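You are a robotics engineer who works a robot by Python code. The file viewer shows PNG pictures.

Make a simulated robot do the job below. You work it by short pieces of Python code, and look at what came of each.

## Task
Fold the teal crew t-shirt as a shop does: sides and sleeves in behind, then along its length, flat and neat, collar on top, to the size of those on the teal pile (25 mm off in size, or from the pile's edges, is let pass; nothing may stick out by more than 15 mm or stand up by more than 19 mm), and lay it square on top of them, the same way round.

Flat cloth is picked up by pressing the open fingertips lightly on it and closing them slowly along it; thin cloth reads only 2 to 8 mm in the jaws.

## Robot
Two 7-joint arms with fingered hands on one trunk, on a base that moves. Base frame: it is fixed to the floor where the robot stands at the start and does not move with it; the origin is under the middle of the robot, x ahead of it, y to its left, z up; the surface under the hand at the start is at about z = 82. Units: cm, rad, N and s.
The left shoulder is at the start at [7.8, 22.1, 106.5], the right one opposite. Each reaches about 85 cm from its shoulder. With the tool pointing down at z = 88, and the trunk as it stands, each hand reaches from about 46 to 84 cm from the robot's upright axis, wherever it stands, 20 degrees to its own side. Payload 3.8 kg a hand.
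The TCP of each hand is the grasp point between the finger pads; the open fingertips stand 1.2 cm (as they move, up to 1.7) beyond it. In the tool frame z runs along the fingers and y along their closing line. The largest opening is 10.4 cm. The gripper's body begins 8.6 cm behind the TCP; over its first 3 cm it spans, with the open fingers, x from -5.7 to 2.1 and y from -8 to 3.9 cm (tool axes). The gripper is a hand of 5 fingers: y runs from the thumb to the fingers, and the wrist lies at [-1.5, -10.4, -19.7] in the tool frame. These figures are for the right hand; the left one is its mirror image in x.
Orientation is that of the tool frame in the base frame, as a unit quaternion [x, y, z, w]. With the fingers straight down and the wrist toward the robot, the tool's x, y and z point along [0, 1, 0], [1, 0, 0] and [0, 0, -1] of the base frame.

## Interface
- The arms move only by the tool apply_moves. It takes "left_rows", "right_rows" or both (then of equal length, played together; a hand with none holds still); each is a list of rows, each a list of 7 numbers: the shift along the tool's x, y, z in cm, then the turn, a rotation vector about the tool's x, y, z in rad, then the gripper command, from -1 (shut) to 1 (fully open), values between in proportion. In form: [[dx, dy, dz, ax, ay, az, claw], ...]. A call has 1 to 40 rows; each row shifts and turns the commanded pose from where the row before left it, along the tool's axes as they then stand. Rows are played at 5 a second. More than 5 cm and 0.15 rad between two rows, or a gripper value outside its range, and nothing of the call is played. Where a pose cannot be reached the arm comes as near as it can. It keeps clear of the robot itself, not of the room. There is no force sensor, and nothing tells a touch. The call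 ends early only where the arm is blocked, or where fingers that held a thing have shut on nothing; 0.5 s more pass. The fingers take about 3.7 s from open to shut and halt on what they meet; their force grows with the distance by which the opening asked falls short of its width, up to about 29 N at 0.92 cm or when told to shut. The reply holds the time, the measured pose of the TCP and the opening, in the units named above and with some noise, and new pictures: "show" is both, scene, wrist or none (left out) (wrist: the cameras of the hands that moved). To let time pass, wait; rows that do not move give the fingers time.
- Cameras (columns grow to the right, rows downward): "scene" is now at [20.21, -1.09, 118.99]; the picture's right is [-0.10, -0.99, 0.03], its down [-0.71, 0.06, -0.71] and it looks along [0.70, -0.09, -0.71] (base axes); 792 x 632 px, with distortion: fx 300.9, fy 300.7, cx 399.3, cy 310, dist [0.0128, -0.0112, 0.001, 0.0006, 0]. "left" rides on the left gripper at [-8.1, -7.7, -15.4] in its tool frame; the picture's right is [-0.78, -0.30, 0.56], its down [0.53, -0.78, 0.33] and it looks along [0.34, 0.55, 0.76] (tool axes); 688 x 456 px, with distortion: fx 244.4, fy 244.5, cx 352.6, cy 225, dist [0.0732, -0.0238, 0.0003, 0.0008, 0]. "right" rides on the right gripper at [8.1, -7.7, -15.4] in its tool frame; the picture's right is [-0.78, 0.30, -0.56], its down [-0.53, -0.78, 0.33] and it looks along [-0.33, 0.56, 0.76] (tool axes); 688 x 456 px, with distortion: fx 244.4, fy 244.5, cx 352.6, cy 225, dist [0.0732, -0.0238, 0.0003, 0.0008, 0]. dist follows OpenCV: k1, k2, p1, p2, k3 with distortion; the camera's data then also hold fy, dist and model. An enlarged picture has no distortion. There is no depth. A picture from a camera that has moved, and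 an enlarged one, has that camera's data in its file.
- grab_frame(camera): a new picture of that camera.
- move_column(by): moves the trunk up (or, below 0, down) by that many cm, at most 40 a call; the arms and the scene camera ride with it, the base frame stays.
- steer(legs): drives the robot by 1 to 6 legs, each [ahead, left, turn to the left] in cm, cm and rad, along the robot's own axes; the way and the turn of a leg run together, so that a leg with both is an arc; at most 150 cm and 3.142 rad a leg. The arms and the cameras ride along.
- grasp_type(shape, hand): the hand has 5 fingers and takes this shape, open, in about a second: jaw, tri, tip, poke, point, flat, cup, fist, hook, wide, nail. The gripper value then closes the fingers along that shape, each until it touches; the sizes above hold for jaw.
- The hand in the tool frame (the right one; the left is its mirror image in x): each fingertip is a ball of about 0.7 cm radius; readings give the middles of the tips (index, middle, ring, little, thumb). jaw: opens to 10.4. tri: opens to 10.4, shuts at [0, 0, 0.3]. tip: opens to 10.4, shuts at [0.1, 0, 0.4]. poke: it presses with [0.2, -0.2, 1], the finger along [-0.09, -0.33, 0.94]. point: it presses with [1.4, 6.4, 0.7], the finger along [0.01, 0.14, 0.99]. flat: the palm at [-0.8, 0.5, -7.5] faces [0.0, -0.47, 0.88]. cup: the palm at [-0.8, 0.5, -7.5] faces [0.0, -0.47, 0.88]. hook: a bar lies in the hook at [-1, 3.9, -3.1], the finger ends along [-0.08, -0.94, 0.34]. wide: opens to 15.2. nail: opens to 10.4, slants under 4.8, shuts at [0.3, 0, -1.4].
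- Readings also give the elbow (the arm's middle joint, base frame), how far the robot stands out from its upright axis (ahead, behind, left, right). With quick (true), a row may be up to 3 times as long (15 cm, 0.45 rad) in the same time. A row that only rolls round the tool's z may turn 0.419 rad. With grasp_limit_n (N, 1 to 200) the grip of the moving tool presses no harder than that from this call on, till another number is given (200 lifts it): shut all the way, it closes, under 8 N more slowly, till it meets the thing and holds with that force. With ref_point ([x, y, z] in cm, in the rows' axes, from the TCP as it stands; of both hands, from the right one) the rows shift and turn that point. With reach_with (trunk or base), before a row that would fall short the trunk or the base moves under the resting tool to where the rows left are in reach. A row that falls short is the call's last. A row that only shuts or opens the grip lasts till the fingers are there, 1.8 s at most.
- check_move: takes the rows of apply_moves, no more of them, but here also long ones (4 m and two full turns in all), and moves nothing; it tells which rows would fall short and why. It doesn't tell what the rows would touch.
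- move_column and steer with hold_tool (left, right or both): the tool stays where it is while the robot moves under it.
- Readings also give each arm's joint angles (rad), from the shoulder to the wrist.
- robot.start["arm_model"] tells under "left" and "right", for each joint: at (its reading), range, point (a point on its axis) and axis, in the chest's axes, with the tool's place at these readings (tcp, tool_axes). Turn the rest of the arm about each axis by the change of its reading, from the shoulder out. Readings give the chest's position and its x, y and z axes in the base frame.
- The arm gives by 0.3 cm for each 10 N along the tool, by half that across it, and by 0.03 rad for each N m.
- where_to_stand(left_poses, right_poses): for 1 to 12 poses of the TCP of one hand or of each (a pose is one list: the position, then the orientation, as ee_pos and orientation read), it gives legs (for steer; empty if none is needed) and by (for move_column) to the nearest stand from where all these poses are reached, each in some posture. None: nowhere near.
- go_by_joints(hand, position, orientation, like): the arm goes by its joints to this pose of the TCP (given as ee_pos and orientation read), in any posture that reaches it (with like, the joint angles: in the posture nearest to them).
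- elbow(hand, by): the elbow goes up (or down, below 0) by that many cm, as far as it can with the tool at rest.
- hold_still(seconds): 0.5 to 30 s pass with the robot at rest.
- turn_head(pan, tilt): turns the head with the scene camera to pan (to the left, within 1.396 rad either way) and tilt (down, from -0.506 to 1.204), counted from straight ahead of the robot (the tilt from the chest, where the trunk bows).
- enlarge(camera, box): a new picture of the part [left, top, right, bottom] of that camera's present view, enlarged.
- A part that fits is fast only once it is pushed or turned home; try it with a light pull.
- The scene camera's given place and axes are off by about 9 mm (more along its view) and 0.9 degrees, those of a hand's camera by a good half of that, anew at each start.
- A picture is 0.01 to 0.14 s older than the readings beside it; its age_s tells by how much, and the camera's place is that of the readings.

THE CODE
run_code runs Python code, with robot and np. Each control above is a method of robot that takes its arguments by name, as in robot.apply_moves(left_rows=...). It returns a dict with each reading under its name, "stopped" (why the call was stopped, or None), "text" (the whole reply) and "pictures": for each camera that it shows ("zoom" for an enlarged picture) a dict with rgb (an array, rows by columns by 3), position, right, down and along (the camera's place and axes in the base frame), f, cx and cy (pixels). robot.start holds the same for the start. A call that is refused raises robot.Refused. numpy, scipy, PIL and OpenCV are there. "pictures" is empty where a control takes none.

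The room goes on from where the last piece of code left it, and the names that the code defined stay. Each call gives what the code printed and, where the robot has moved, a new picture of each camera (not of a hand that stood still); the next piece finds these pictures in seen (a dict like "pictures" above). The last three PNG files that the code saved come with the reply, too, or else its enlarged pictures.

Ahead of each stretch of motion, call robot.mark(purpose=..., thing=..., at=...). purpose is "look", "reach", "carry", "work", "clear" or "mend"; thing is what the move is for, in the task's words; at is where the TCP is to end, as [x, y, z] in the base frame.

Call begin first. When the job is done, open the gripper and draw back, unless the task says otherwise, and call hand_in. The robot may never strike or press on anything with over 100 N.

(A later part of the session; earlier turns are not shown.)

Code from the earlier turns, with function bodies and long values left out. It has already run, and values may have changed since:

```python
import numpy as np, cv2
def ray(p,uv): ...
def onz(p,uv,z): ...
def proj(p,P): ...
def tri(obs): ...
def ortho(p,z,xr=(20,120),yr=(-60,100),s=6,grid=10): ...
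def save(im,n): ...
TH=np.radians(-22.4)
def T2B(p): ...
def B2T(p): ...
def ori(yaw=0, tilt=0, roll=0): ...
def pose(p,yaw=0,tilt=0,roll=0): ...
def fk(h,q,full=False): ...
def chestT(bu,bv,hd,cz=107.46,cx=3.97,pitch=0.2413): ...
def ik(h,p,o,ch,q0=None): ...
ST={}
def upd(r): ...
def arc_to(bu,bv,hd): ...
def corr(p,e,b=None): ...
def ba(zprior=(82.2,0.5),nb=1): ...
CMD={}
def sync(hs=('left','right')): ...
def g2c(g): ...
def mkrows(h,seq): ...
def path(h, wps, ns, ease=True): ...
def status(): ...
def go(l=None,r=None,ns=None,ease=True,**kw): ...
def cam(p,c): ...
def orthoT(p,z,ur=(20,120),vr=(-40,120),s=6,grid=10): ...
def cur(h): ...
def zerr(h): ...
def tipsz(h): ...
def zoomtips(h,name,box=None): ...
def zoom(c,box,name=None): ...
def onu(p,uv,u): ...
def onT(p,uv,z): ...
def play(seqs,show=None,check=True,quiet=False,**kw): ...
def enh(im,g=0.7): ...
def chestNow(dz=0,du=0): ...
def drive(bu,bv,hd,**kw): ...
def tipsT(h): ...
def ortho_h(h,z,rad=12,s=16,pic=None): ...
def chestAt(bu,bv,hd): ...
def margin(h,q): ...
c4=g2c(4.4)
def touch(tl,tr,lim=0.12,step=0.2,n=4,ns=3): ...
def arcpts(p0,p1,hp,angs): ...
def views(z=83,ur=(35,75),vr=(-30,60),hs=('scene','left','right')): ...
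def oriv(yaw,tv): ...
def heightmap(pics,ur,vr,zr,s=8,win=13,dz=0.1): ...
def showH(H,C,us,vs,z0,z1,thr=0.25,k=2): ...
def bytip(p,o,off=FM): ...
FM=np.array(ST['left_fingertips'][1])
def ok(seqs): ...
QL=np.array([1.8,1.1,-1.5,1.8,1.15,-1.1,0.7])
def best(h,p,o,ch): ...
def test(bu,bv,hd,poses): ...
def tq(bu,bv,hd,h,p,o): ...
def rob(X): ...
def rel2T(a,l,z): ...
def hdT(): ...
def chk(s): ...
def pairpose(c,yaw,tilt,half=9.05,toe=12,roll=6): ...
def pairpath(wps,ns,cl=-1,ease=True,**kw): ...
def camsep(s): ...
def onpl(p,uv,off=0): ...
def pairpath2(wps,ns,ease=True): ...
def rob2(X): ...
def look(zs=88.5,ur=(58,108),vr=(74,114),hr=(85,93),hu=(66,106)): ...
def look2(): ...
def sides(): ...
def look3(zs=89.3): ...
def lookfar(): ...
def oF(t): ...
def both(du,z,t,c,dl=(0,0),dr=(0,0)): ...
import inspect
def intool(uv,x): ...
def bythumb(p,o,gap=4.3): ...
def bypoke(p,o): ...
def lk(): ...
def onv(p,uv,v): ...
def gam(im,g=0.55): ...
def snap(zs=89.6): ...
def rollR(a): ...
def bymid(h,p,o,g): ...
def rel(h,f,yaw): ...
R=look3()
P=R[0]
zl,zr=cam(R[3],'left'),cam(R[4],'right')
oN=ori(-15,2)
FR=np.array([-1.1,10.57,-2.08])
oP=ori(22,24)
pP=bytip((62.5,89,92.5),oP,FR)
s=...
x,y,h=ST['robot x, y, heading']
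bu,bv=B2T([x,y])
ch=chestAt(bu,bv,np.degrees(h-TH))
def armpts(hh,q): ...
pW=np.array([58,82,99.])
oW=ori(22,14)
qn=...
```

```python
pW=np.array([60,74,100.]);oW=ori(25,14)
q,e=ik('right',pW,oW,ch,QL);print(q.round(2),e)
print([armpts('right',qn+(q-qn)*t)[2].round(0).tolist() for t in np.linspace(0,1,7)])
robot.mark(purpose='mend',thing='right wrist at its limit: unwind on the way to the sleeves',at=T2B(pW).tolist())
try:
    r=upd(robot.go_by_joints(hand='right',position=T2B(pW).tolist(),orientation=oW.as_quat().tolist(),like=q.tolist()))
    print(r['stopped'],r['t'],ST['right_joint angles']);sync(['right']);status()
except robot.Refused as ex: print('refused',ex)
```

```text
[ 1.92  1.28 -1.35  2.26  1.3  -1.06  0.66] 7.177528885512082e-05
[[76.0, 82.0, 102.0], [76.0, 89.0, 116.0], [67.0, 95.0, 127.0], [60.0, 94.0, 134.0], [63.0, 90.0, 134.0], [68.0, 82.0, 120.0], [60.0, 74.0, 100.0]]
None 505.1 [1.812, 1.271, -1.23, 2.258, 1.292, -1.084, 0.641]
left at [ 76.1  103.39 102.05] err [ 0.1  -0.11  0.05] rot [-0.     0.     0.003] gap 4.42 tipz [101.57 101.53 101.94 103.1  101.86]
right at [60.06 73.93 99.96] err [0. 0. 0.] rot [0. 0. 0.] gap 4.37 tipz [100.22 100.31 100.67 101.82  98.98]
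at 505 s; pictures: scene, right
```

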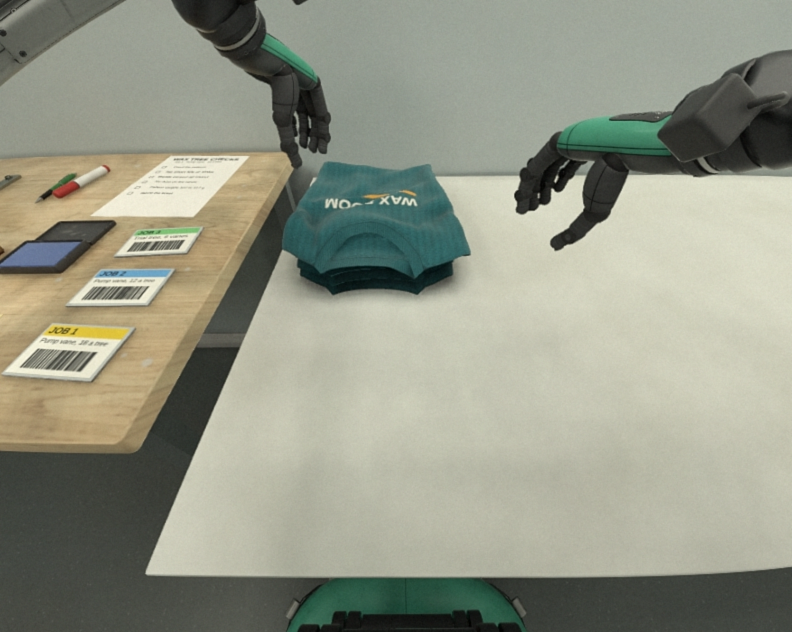

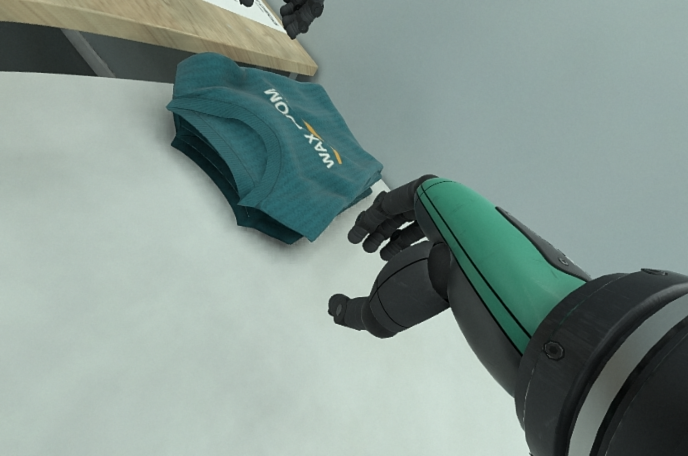

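```python
robot.mark(purpose='mend',thing='teal t-shirt: lift the collar to reach the sleeves',at=T2B([69.6,95.2,89]).tolist())
go(l=[((70.6,96.3,93.5),oN,g2c(3.0)),((69.6,95.2,89.15),oN,g2c(3.0))],ns=[7,6])
print(tipsT('left').round(1))
za=zoom('scene',[280,170,480,330]);save(enh(za['rgb']),'a.png')
zr=zoom('right',[150,40,390,250]);save(enh(zr['rgb']),'b.png')
```

```text
left at [69.67 95.05 89.27] err [ 0.07 -0.15  0.12] rot [ 0.003 -0.001 -0.002] gap 3.17 tipz [88.95 88.99 89.33 90.58 88.95]
right at [ 60.03  73.95 100.01] err [-0.03  0.02  0.05] rot [0. 0. 0.] gap 4.37 tipz [100.27 100.36 100.72 101.87  99.03]
[[71.7 93.9 88.9]
 [72.1 95.5 89. ]
 [72.5 97.1 89.3]
 [73.1 98.4 90.6]
 [67.4 95.6 88.9]]
at 508 s; pictures: scene, left, a.png, b.png
```

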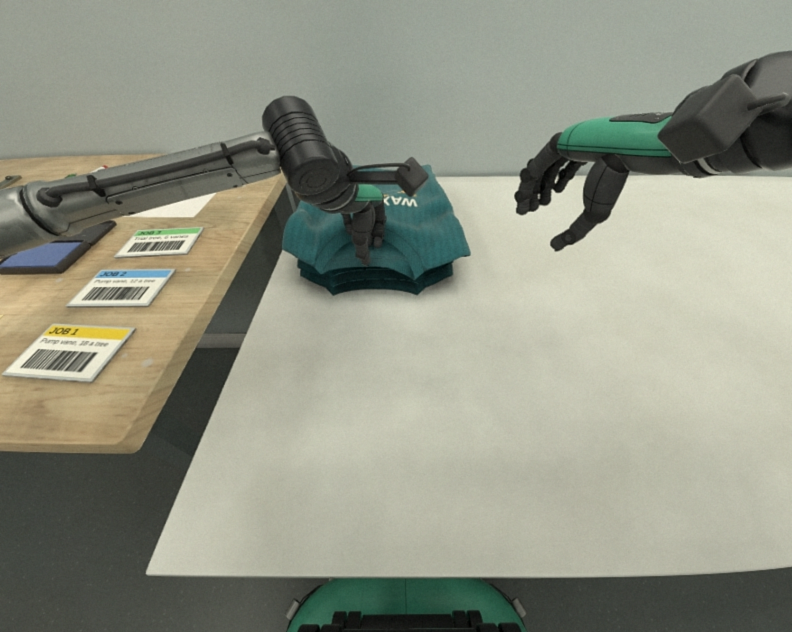

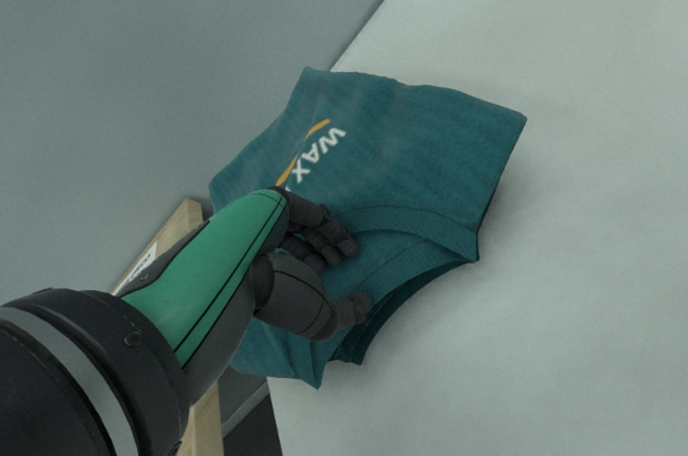

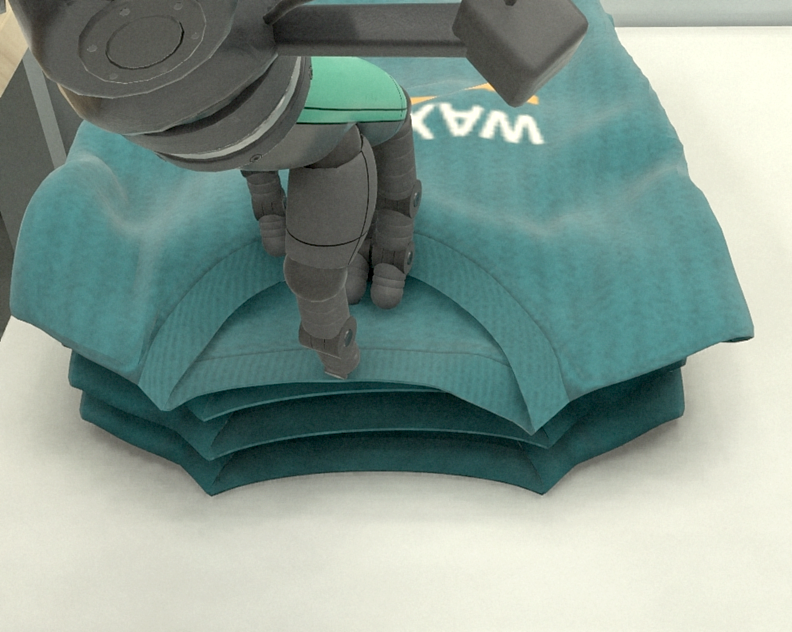

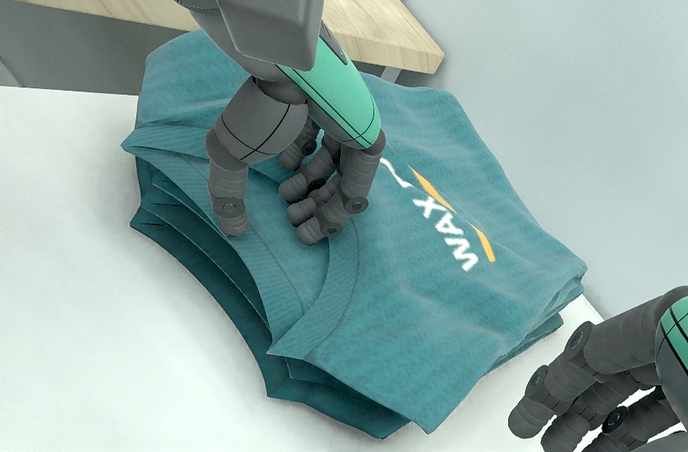

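```python
go(l=[((69.7,95.2,89.0),oN,g2c(2.6)),((70.5,95.0,89.0),oN,-1),((70.5,95.0,89.0),oN,-1)],ns=[2,9,2],ease=False)
go(l=[((70.6,95.0,92.2),oN,-1)],ns=[5])
za=zoom('scene',[280,170,480,330]);save(enh(za['rgb']),'a.png')
zr=zoom('right',[150,40,390,250]);save(enh(zr['rgb']),'b.png')
```

```text
left at [70.41 94.85 89.21] err [-0.09 -0.15  0.21] rot [ 0.003 -0.001 -0.002] gap 0.0 tipz [88.67 88.87 89.22 90.47 89.04]
right at [ 59.98  73.93 100.02] err [-0.08  0.    0.06] rot [0. 0. 0.] gap 4.37 tipz [100.28 100.37 100.73 101.88  99.04]
left at [70.64 94.86 92.21] err [ 0.04 -0.14  0.01] rot [ 0.004  0.001 -0.002] gap 0.0 tipz [91.87 91.82 92.23 93.46 92.07]
right at [ 60.04  73.94 100.  ] err [-0.02  0.01  0.04] rot [0. 0. 0.] gap 4.37 tipz [100.26 100.35 100.71 101.86  99.02]
at 514 s; pictures: scene, left, a.png, b.png
```

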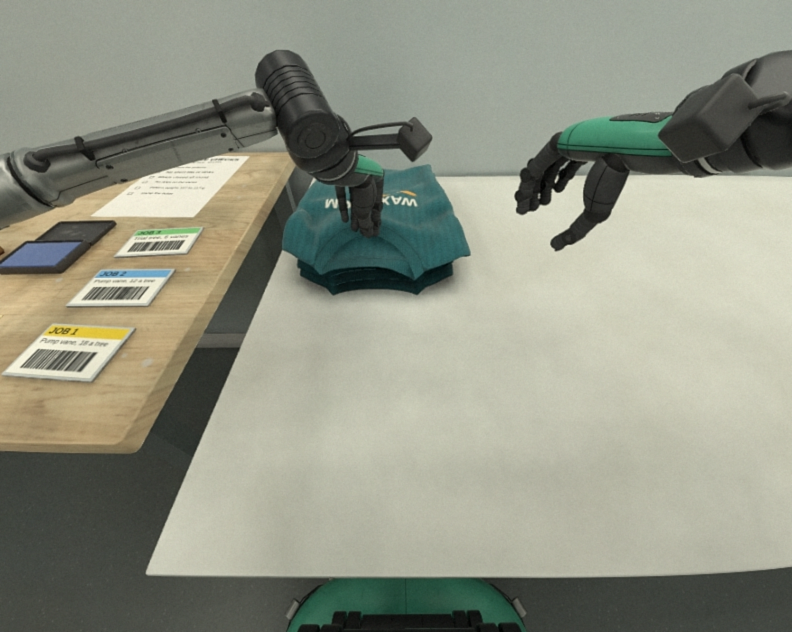

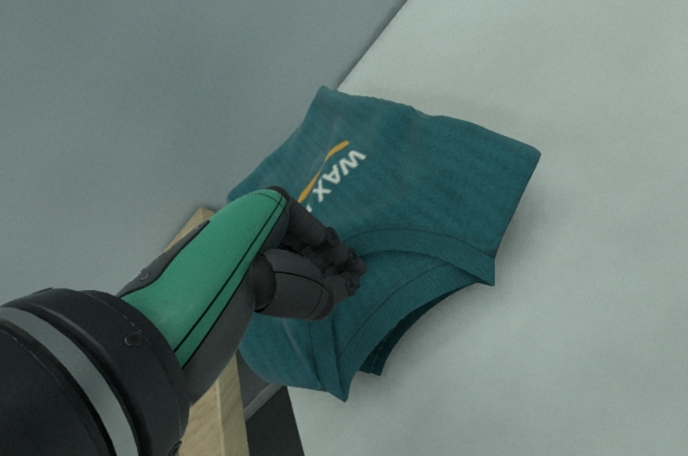

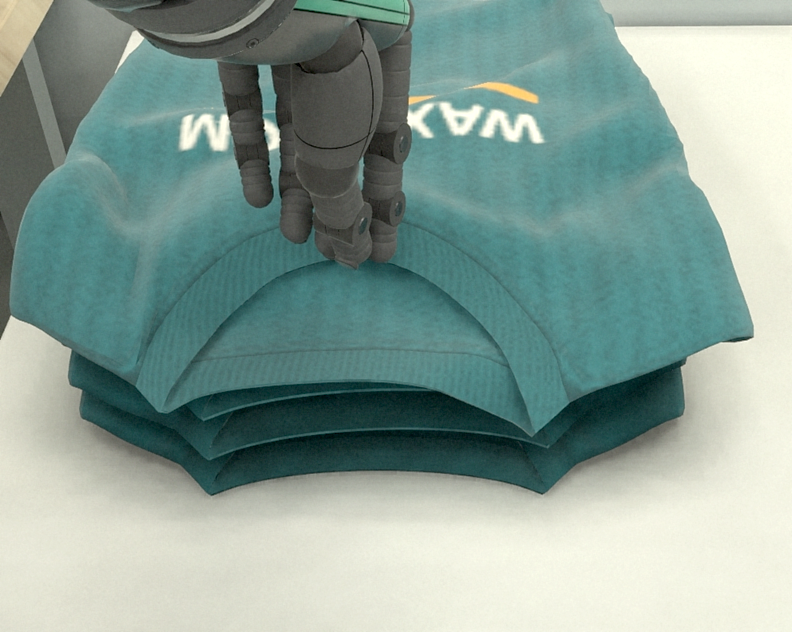

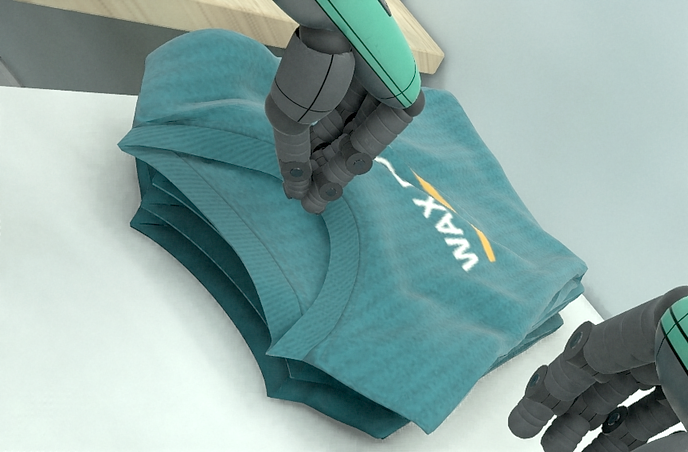

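```python
oT=ori(18,52)
robot.mark(purpose='mend',thing='right neck tip of the teal t-shirt',at=T2B(bythumb((63.2,87.4,86.2),oT)).tolist())
s={'left':path('left',[((69,101,98),ori(-20,8),g2c(5)),((62,108,99),ori(-25,14),1.0)],[6,8]),
   'right':path('right',[((62,79,94),ori(22,32),c4),(bythumb((63.0,87.3,86.3),oT),oT,c4)],[6,8])}
print(chk(s),camsep(s).min());play(s)
print(tipsT('right').round(1),ST['right_joint angles'],B2T(ST['right_elbow']))
za=zoom('scene',[340,220,460,316]);save(enh(za['rgb']),'a.png');za=cam(za,'scene')
zr=zoom('right',[260,220,410,340]);save(gam(zr['rgb'],0.7),'b.png');zr=cam(zr,'right')
zl=zoom('left',[380,40,620,220]);save(enh(zl['rgb']),'c.png');zl=cam(zl,'left')
```

```text
every row is in reach 19.6
left at [ 62.   107.95  99.05] err [ 0.   -0.05  0.05] rot [0.    0.001 0.001] gap 9.57 tipz [100.03  99.95 100.31 102.07  97.49]
right at [64.48 87.8  88.93] err [-0.02  0.02  0.05] rot [-0.003 -0.004 -0.002] gap 4.37 tipz [90.98 91.1  91.31 92.15 86.41]
[[66.4 89.1 91. ]
 [66.9 87.5 91.1]
 [67.1 85.7 91.3]
 [66.8 84.1 92.1]
 [63.  87.3 86.4]] [1.265, 0.85, -1.494, 2.238, -0.494, -1.07, 1.606] [35.28050778 47.97420006 95.6       ]
at 517 s; pictures: scene, right, left, a.png, b.png, c.png
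```

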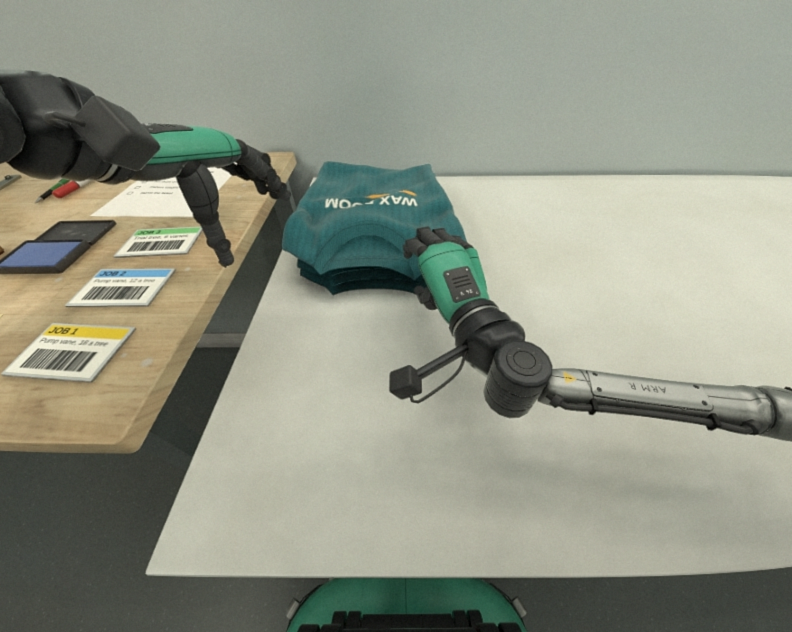

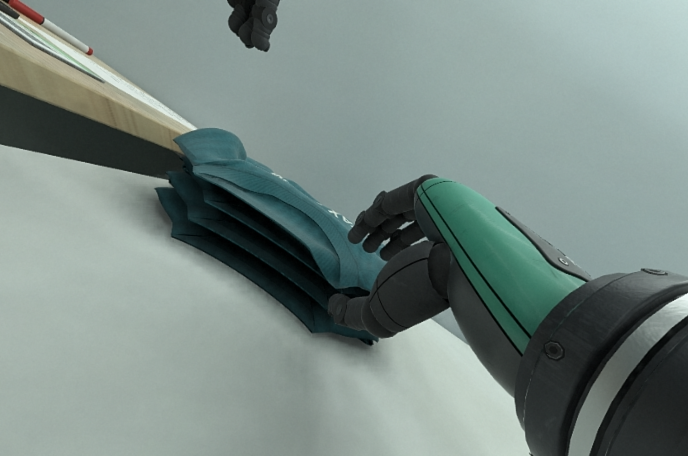

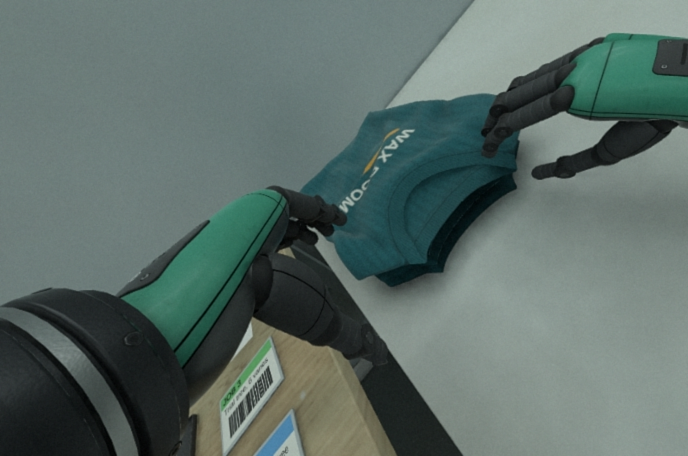

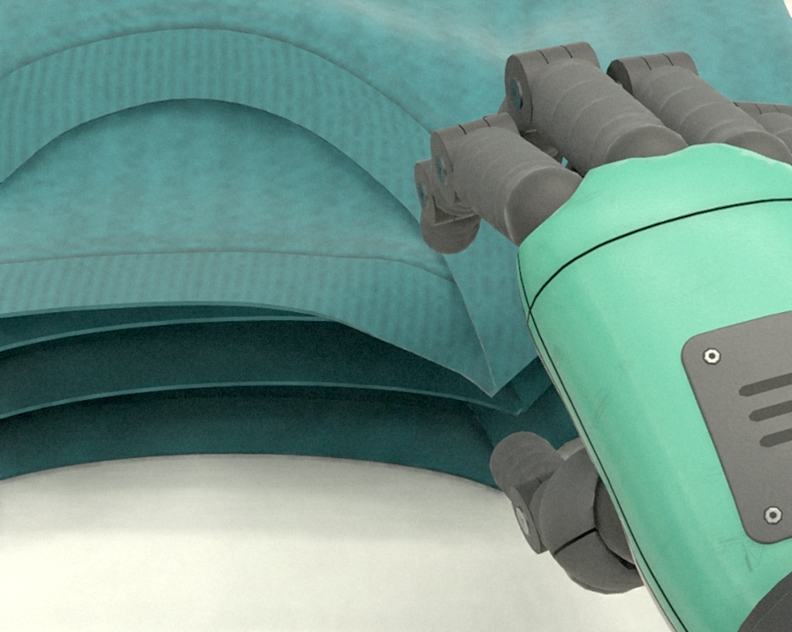

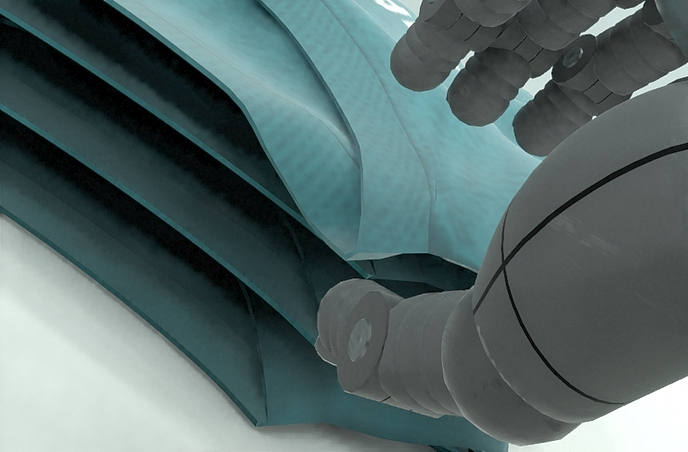

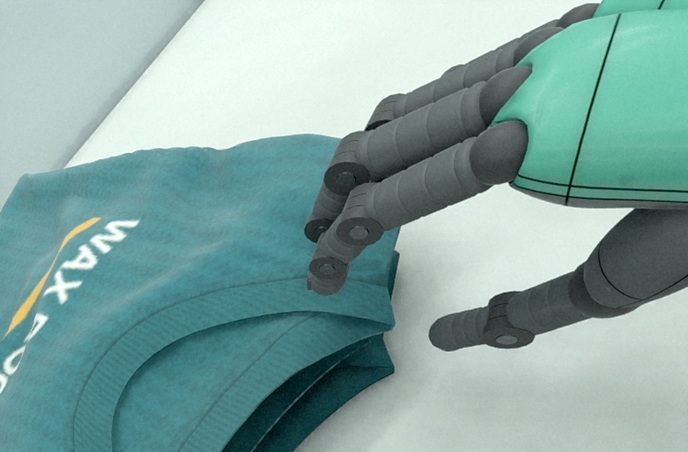

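```python
for n,obs in [('neck',[(zr,(352,260)),(za,(494,396)),(zl,(394,324))]),('thumb',[(zr,(352,320)),(za,(521,462)),(zl,(448,333))]),('piletip',[(zr,(369,277)),(za,(518,415))])]:
    X,e=tri(obs);print(n,B2T(X).round(2),e)
```

```text
neck [64.63 87.95 86.66] [np.float64(0.03), np.float64(0.09), np.float64(0.11)]
thumb [62.68 87.49 86.26] [np.float64(0.05), np.float64(0.03), np.float64(0.03)]
piletip [63.76 87.54 86.78] [np.float64(0.05), np.float64(0.05)]
at 517 s; pictures: none, as the robot has not moved
```

```python
W=[((64.0,87.7,85.6),4.6),((65.45,87.95,85.7),4.6),((65.5,87.95,87.6),3.0),((65.7,88.0,88.6),1.6),((66.0,88.05,88.8),0.0),((66.0,88.05,88.8),0.0)]
s={'right':path('right',[(bythumb(p,oT,g),oT,g2c(g)) for p,g in W],[2,3,4,3,4,2],ease=False)}
print(chk(s));play(s)
za=zoom('scene',[300,200,480,344]);save(enh(za['rgb']),'a.png');za=cam(za,'scene')
zr=zoom('right',[240,190,410,330]);save(gam(zr['rgb'],0.7),'b.png');zr=cam(zr,'right')
zl=zoom('left',[380,40,620,220]);save(enh(zl['rgb']),'c.png');zl=cam(zl,'left')
```

```text
every row is in reach
left at [ 62.04 107.94  99.05] err [ 0.04 -0.06  0.05] rot [0.    0.001 0.001] gap 9.71 tipz [100.03 100.   100.48 102.09  97.38]
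right at [66.23 88.16 89.74] err [-0.    0.03  0.05] rot [-0.003 -0.004 -0.002] gap 0.3 tipz [89.93 90.33 90.07 91.04 89.56]
at 522 s; pictures: scene, right, a.png, b.png, c.png
```

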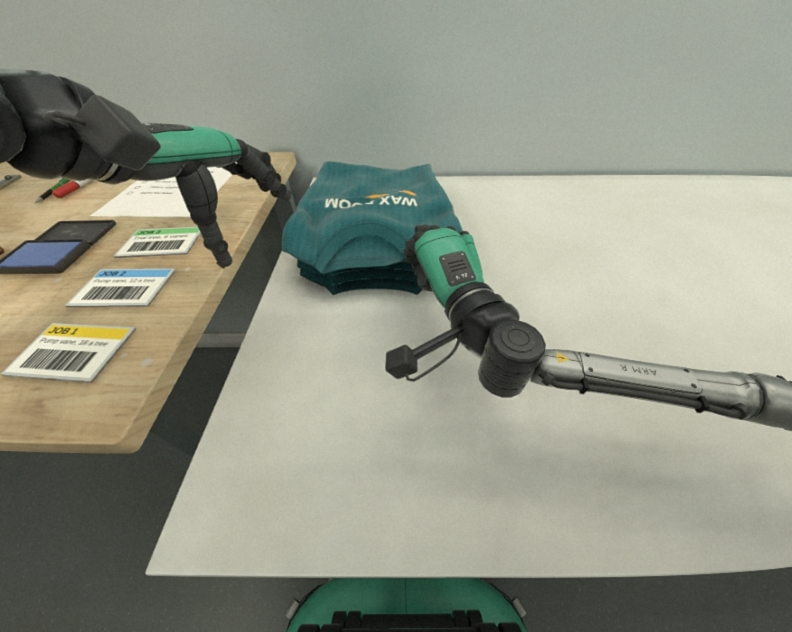

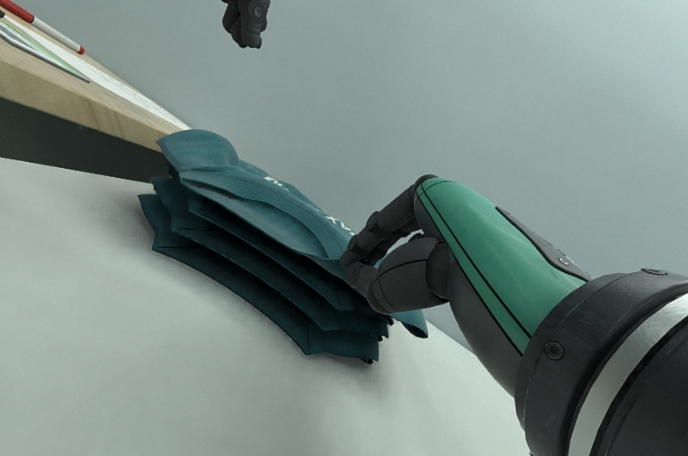

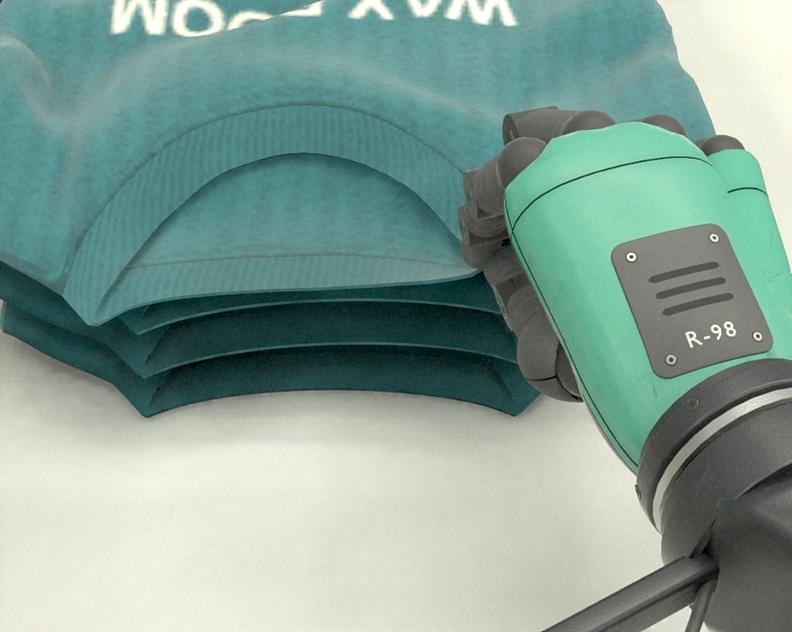

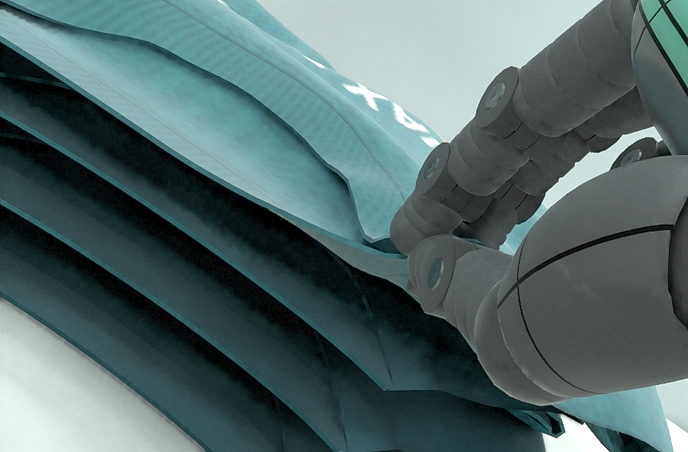

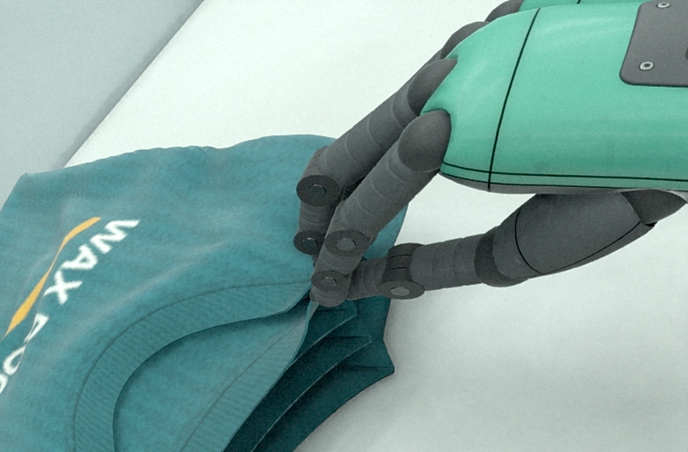

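```python
robot.mark(purpose='mend',thing='teal t-shirt: lift the collar to reach the sleeves',at=T2B([68.2,91,99.7]).tolist())
s={'right':path('right',[((66.6,89.0,94),ori(26,42),-1),((68.2,91,99.7),ori(45,26),-1)],[6,8])}
print(chk(s));play(s)
print(ST['right_joint angles'],B2T(ST['right_elbow']))
za=zoom('scene',[270,150,480,318]);save(gam(za['rgb'],0.7),'a.png');za=cam(za,'scene')
zr=zoom('right',[130,150,410,400]);save(gam(zr['rgb'],0.7),'b.png');zr=cam(zr,'right')
zl=zoom('left',[320,40,600,300]);save(gam(zl['rgb'],0.7),'c.png');zl=cam(zl,'left')
```

```text
every row is in reach
left at [ 62.04 107.93  99.04] err [ 0.04 -0.07  0.04] rot [0.    0.001 0.001] gap 9.71 tipz [100.02  99.99 100.47 102.13  97.37]
right at [68.26 91.02 99.75] err [0.06 0.02 0.05] rot [-0.001 -0.006 -0.001] gap 0.12 tipz [ 99.53  99.93  99.84 101.04  99.92]
[1.967, 0.791, -1.564, 1.892, 1.206, -0.628, 0.567] [ 39.2436259   49.38054097 110.01      ]
at 526 s; pictures: scene, right, a.png, b.png, c.png
```

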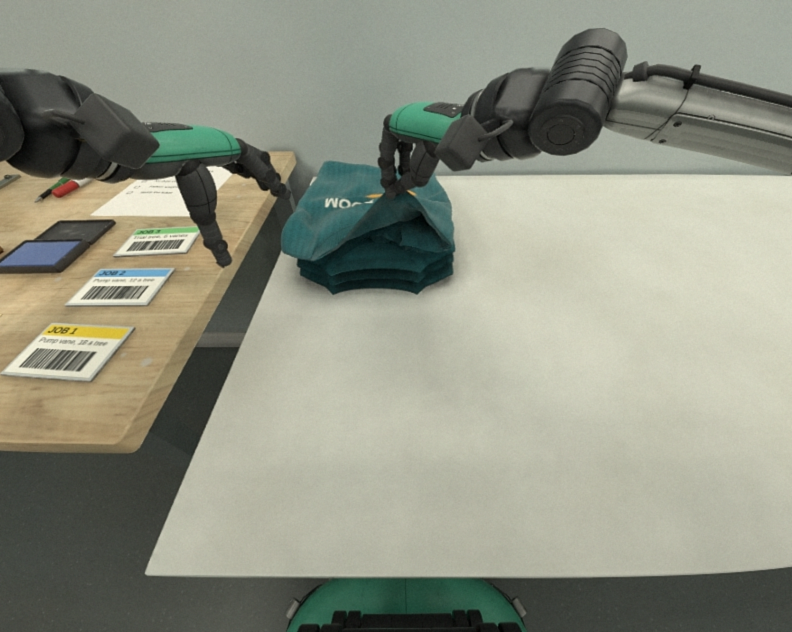

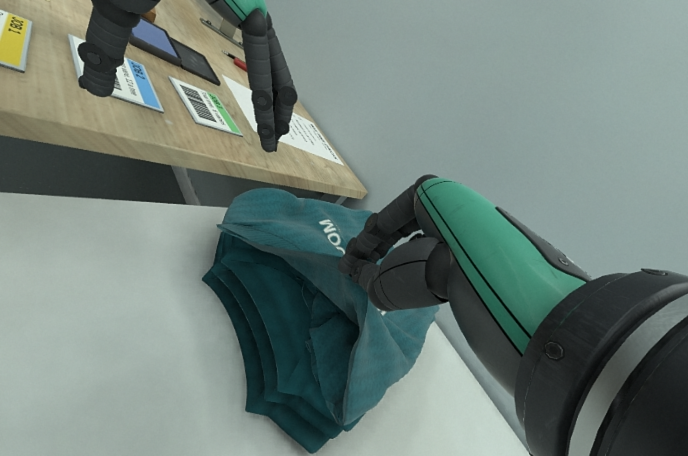

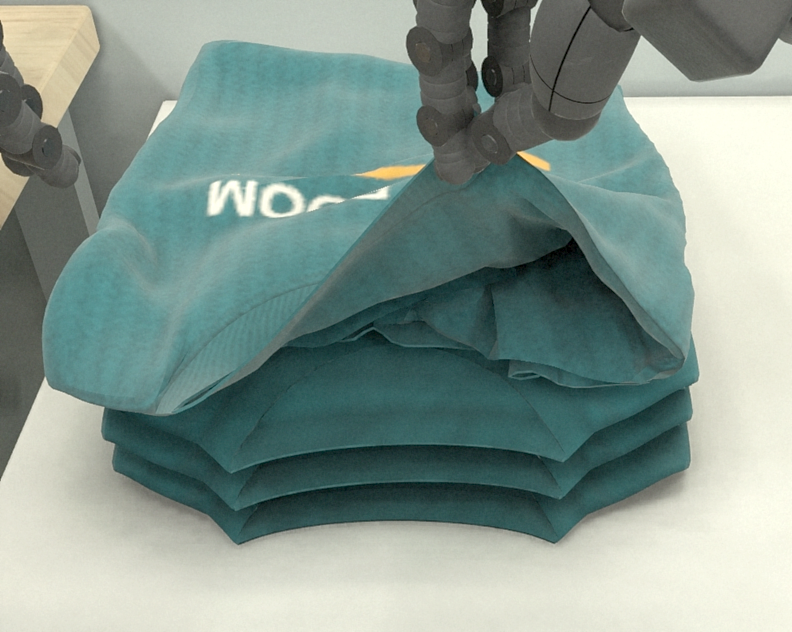

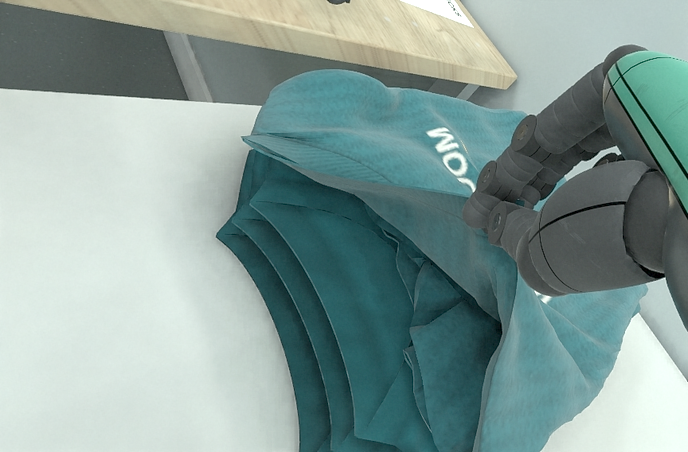

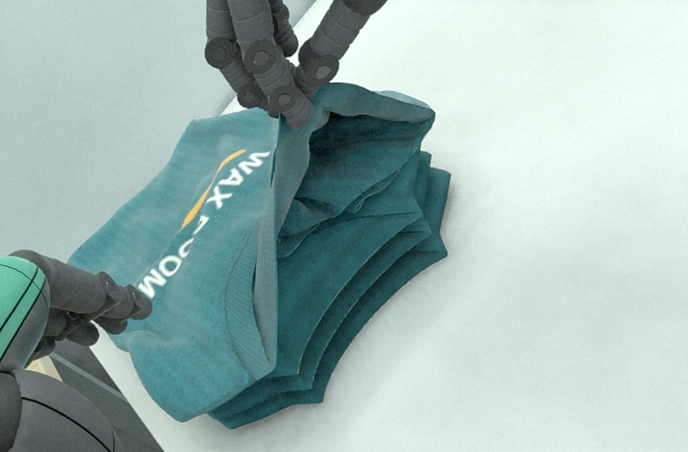

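```python
def gam2(im,g=0.8,p=97):
    im=im.astype(float);m=np.percentile(im[...,1],p);return np.clip(235*(im/m)**g,0,255).astype(np.uint8)
za=zoom('scene',[345,200,460,270]);save(gam2(za['rgb'],0.8,80),'a.png');za=cam(za,'scene')
zr=zoom('right',[260,250,400,430]);save(gam2(zr['rgb'],0.8,50),'b.png');zr=cam(zr,'right')
zl=zoom('left',[405,85,535,205]);save(gam2(zl['rgb'],0.8,55),'c.png');zl=cam(zl,'left')
print([B2T(p['position']).round(1) for p in (za,zr,zl)])
```

```text
[array([ 29.4,  90.8, 118.7]), array([ 52.3,  86.9, 110.1]), array([ 47.9, 105. , 112.2])]
at 529 s; pictures: a.png, b.png, c.png
```

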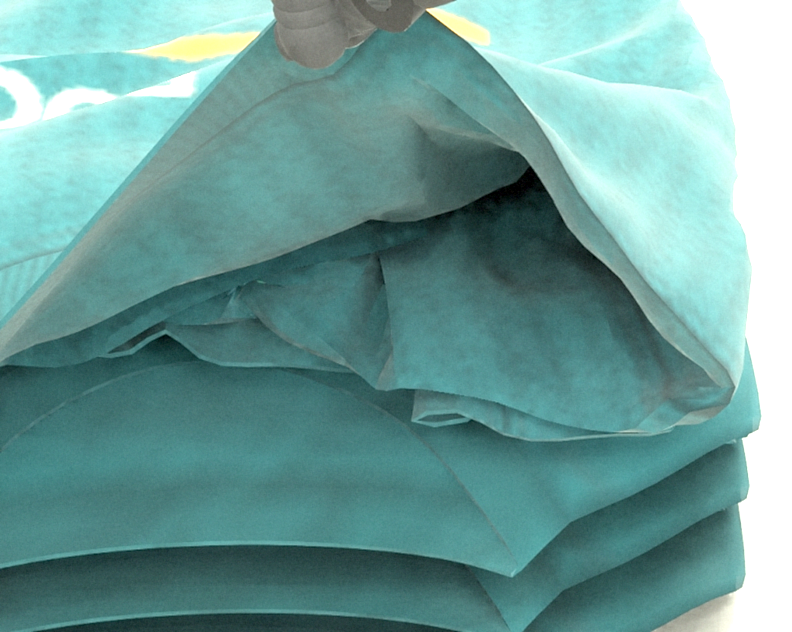

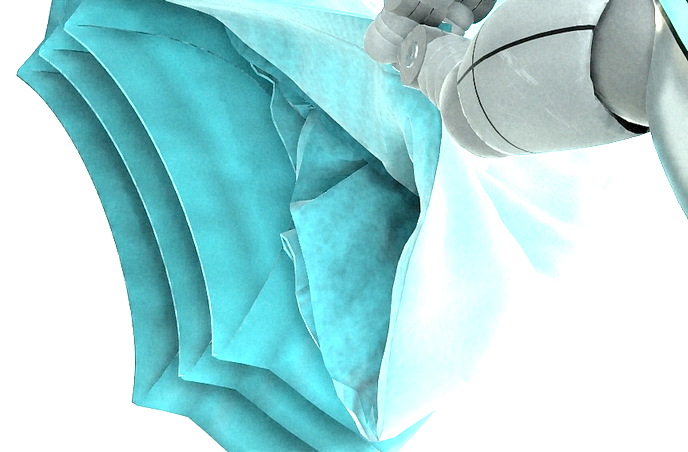

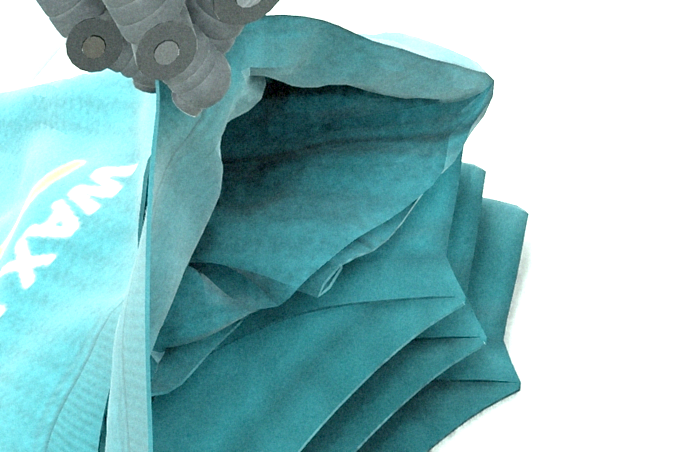

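```python
for n,obs in [('shoulder pt',[(za,(380,388)),(zr,(291,210)),(zl,(283,305))]),('seam far',[(za,(379,255)),(zr,(368,161)),(zl,(192,264))]),('hem flap end',[(za,(414,420)),(zr,(281,236)),(zl,(320,296))]),('sleeve kink',[(za,(252,288)),(zr,(314,107))]),('corner',[(za,(733,392)),(zr,(378,440)),(zl,(492,82))]),('pile tipR',[(za,(513,574)),(zr,(214,356)),(zl,(465,300))]),('hem L end',[(za,(165,326)),(zr,(272,85))])]:
    X,e=tri(obs);print(n,B2T(X).round(2),e)
ims=[orthoT(p,88.8,(64,90),(76,106),22,2) for p in (za,zr,zl)]
save(np.hstack([gam2(i,0.8,60) for i in ims[:2]]),'v.png')
H,C,us,vs=heightmap([za,zr],(68,88),(78,102),(86,95),s=10,win=16);save(showH(H,C,us,vs,87,93,k=4),'h.png')
```

```text
shoulder pt [71.69 90.11 87.98] [np.float64(0.13), np.float64(0.14), np.float64(0.14)]
seam far [75.47 90.16 89.41] [np.float64(0.06), np.float64(0.27), np.float64(0.23)]
hem flap end [70.74 89.34 87.8 ] [np.float64(0.09), np.float64(0.15), np.float64(0.12)]
sleeve kink [74.99 93.52 88.85] [np.float64(0.12), np.float64(0.12)]
corner [68.59 82.13 90.19] [np.float64(0.13), np.float64(0.14), np.float64(0.07)]
pile tipR [67.44 87.02 85.74] [np.float64(0.11), np.float64(0.14), np.float64(0.09)]
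hem L end [74.16 95.6  88.15] [np.float64(0.07), np.float64(0.07)]
at 529 s; pictures: v.png, h.png
```

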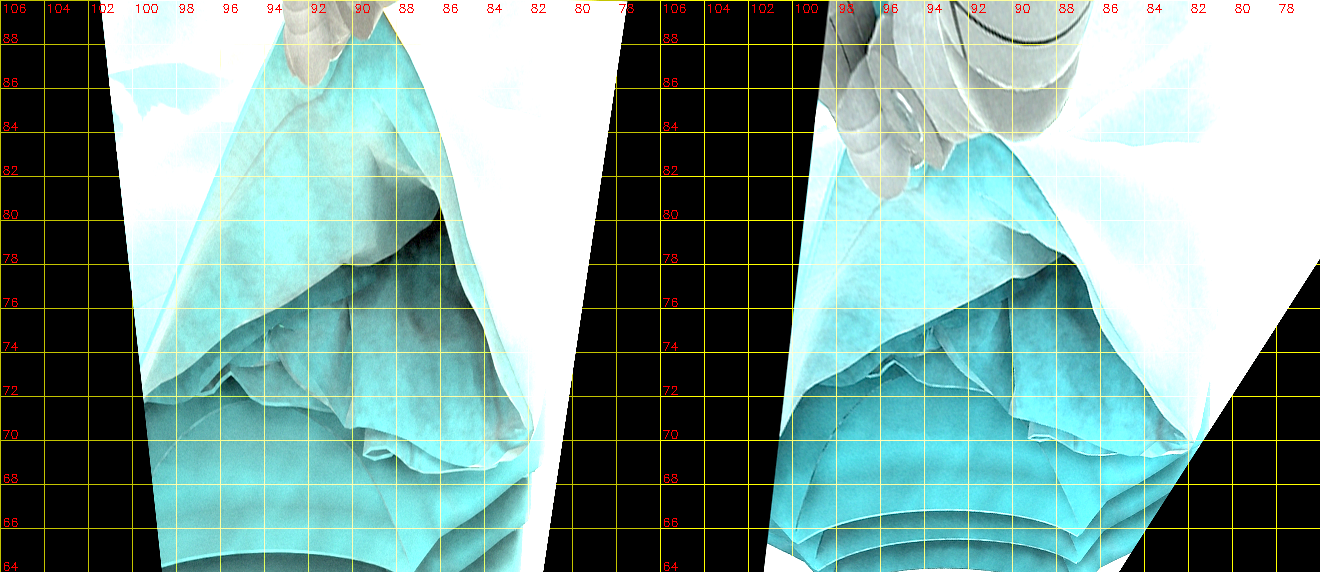

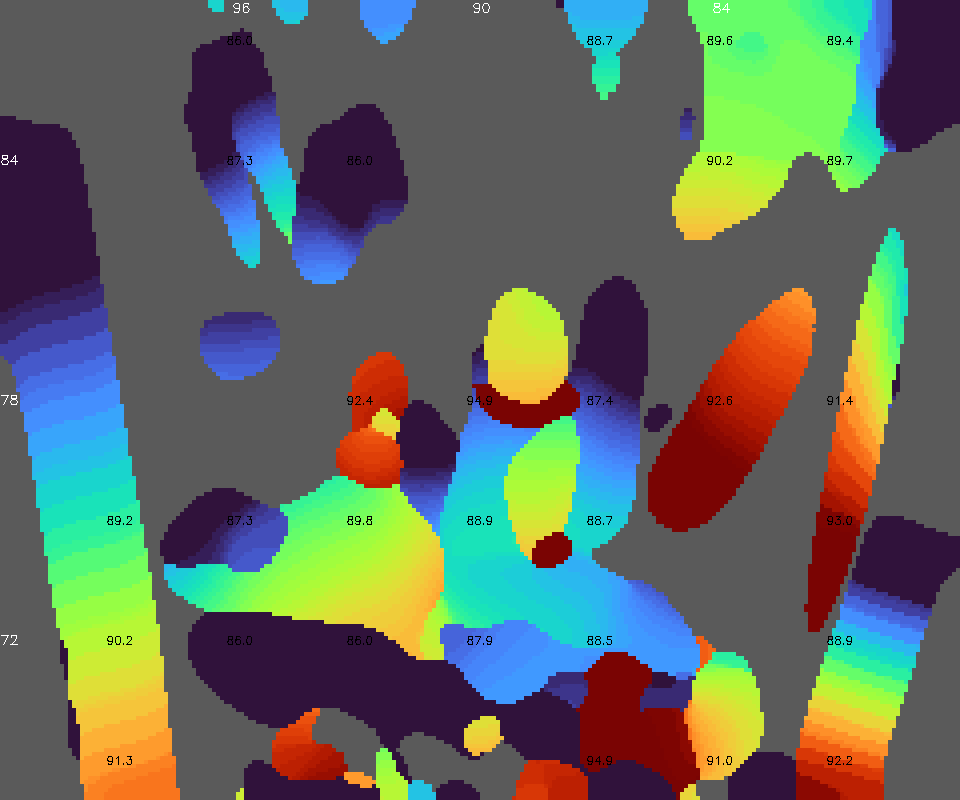

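```python
robot.mark(purpose='mend',thing='left sleeve of the teal t-shirt',at=T2B([56,96,87]).tolist())
drive(3.3,90.3,0,hold_tool='right');sync(['left'])
upd(robot.grasp_type(shape='flat',hand='left'));CMD['left']['c']=1.0
print(ST['left_fingertips'])
FL=np.array([1.1,10.57,-2.08])
oA=ori(-20,24)
s={'left':path('left',[(bytip((63.5,98,97),ori(-23,20),FL),ori(-23,20),1.0),(bytip((65,92.5,91.5),oA,FL),oA,1.0)],[6,6]),
   'right':path('right',[((67.4,90.0,101.7),ori(50,24),-1)],[12])}
print(chk(s),camsep(s).min(),B2T(s['left'][-1][0]))
```

```text
base [ 3.24 90.19] 0.11 None
left at [ 55.84 108.13  99.08] err [ 0.04 -0.24  0.08] rot [-0.     0.001 -0.003] gap 9.71 tipz [100.06 100.03 100.5  102.16  97.41]
right at [68.02 90.9  99.8 ] err [-0.18 -0.1   0.1 ] rot [-0.001 -0.005 -0.004] gap 0.12 tipz [ 99.58  99.98  99.89 101.09  99.97]
[[-1.25, 9.57, -2.29], [0.96, 10.16, -1.49], [3.16, 9.35, -2.09], [5.33, 7.21, -3.07], [-4.61, 5.31, -4.48]]
every row is in reach 19.2 [56.34493243 94.47959142 85.30061913]
at 532 s; pictures: scene, left
```

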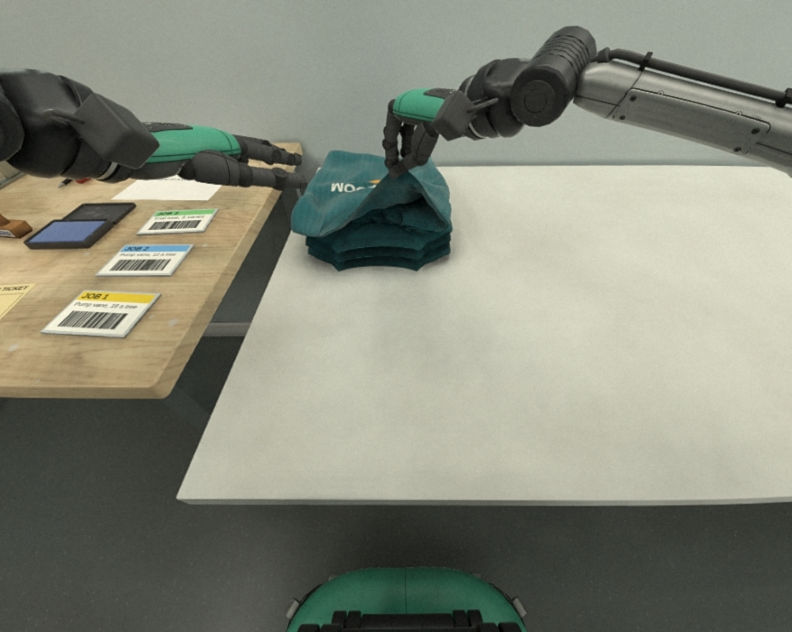

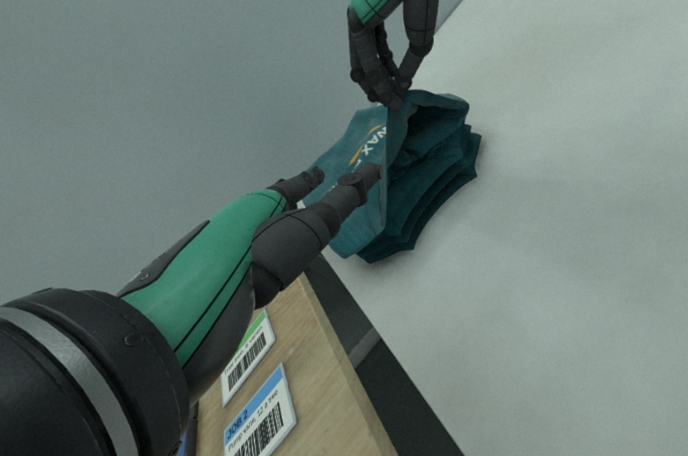

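```python
FL=np.array([0.96,10.2,-1.5]);sync(['right'])
s={'left':path('left',[(bytip((63.5,98,97),ori(-23,20),FL),ori(-23,20),1.0),(bytip((65,93,91.5),oA,FL),oA,1.0)],[6,6]),
   'right':path('right',[((67.4,90.0,101.7),ori(50,24),-1)],[12])}
play(s);print(ST['left_fingertips'],tipsT('left').round(1),B2T(ST['left_elbow']))
def inside(bl=[260,60,520,260]):
    za=zoom('scene',[330,165,470,265]);save(gam2(za['rgb'],0.8,75),'a.png')
    zr=zoom('right',[240,240,420,440]);save(gam2(zr['rgb'],0.8,60),'b.png')
    zl=zoom('left',bl);save(gam2(zl['rgb'],0.8,70),'c.png')
    return cam(za,'scene'),cam(zr,'right'),cam(zl,'left')
za,zr,zl=inside()
```

```text
left at [56.52 95.07 85.93] err [ 0.03 -0.01 -0.05] rot [ 0.004  0.003 -0.005] gap 0.0 tipz [92.17 92.04 92.06 91.81 92.51]
right at [ 67.27  90.02 101.75] err [-0.13  0.02  0.05] rot [-0.    -0.004 -0.004] gap 0.12 tipz [101.52 101.88 101.83 103.03 101.92]
[[-1.21, 9.7, -2.55], [1.01, 10.6, -2.0], [3.29, 9.71, -2.41], [5.46, 7.31, -3.19], [-4.11, 5.69, -4.7]] [[63.5 91.2 92.2]
 [65.2 92.9 92. ]
 [65.1 95.4 92.1]
 [63.5 98.3 91.8]
 [58.2 90.  92.5]] [ 30.16235059 133.65908651 101.39      ]
at 536 s; pictures: scene, right, left, a.png, b.png, c.png
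```

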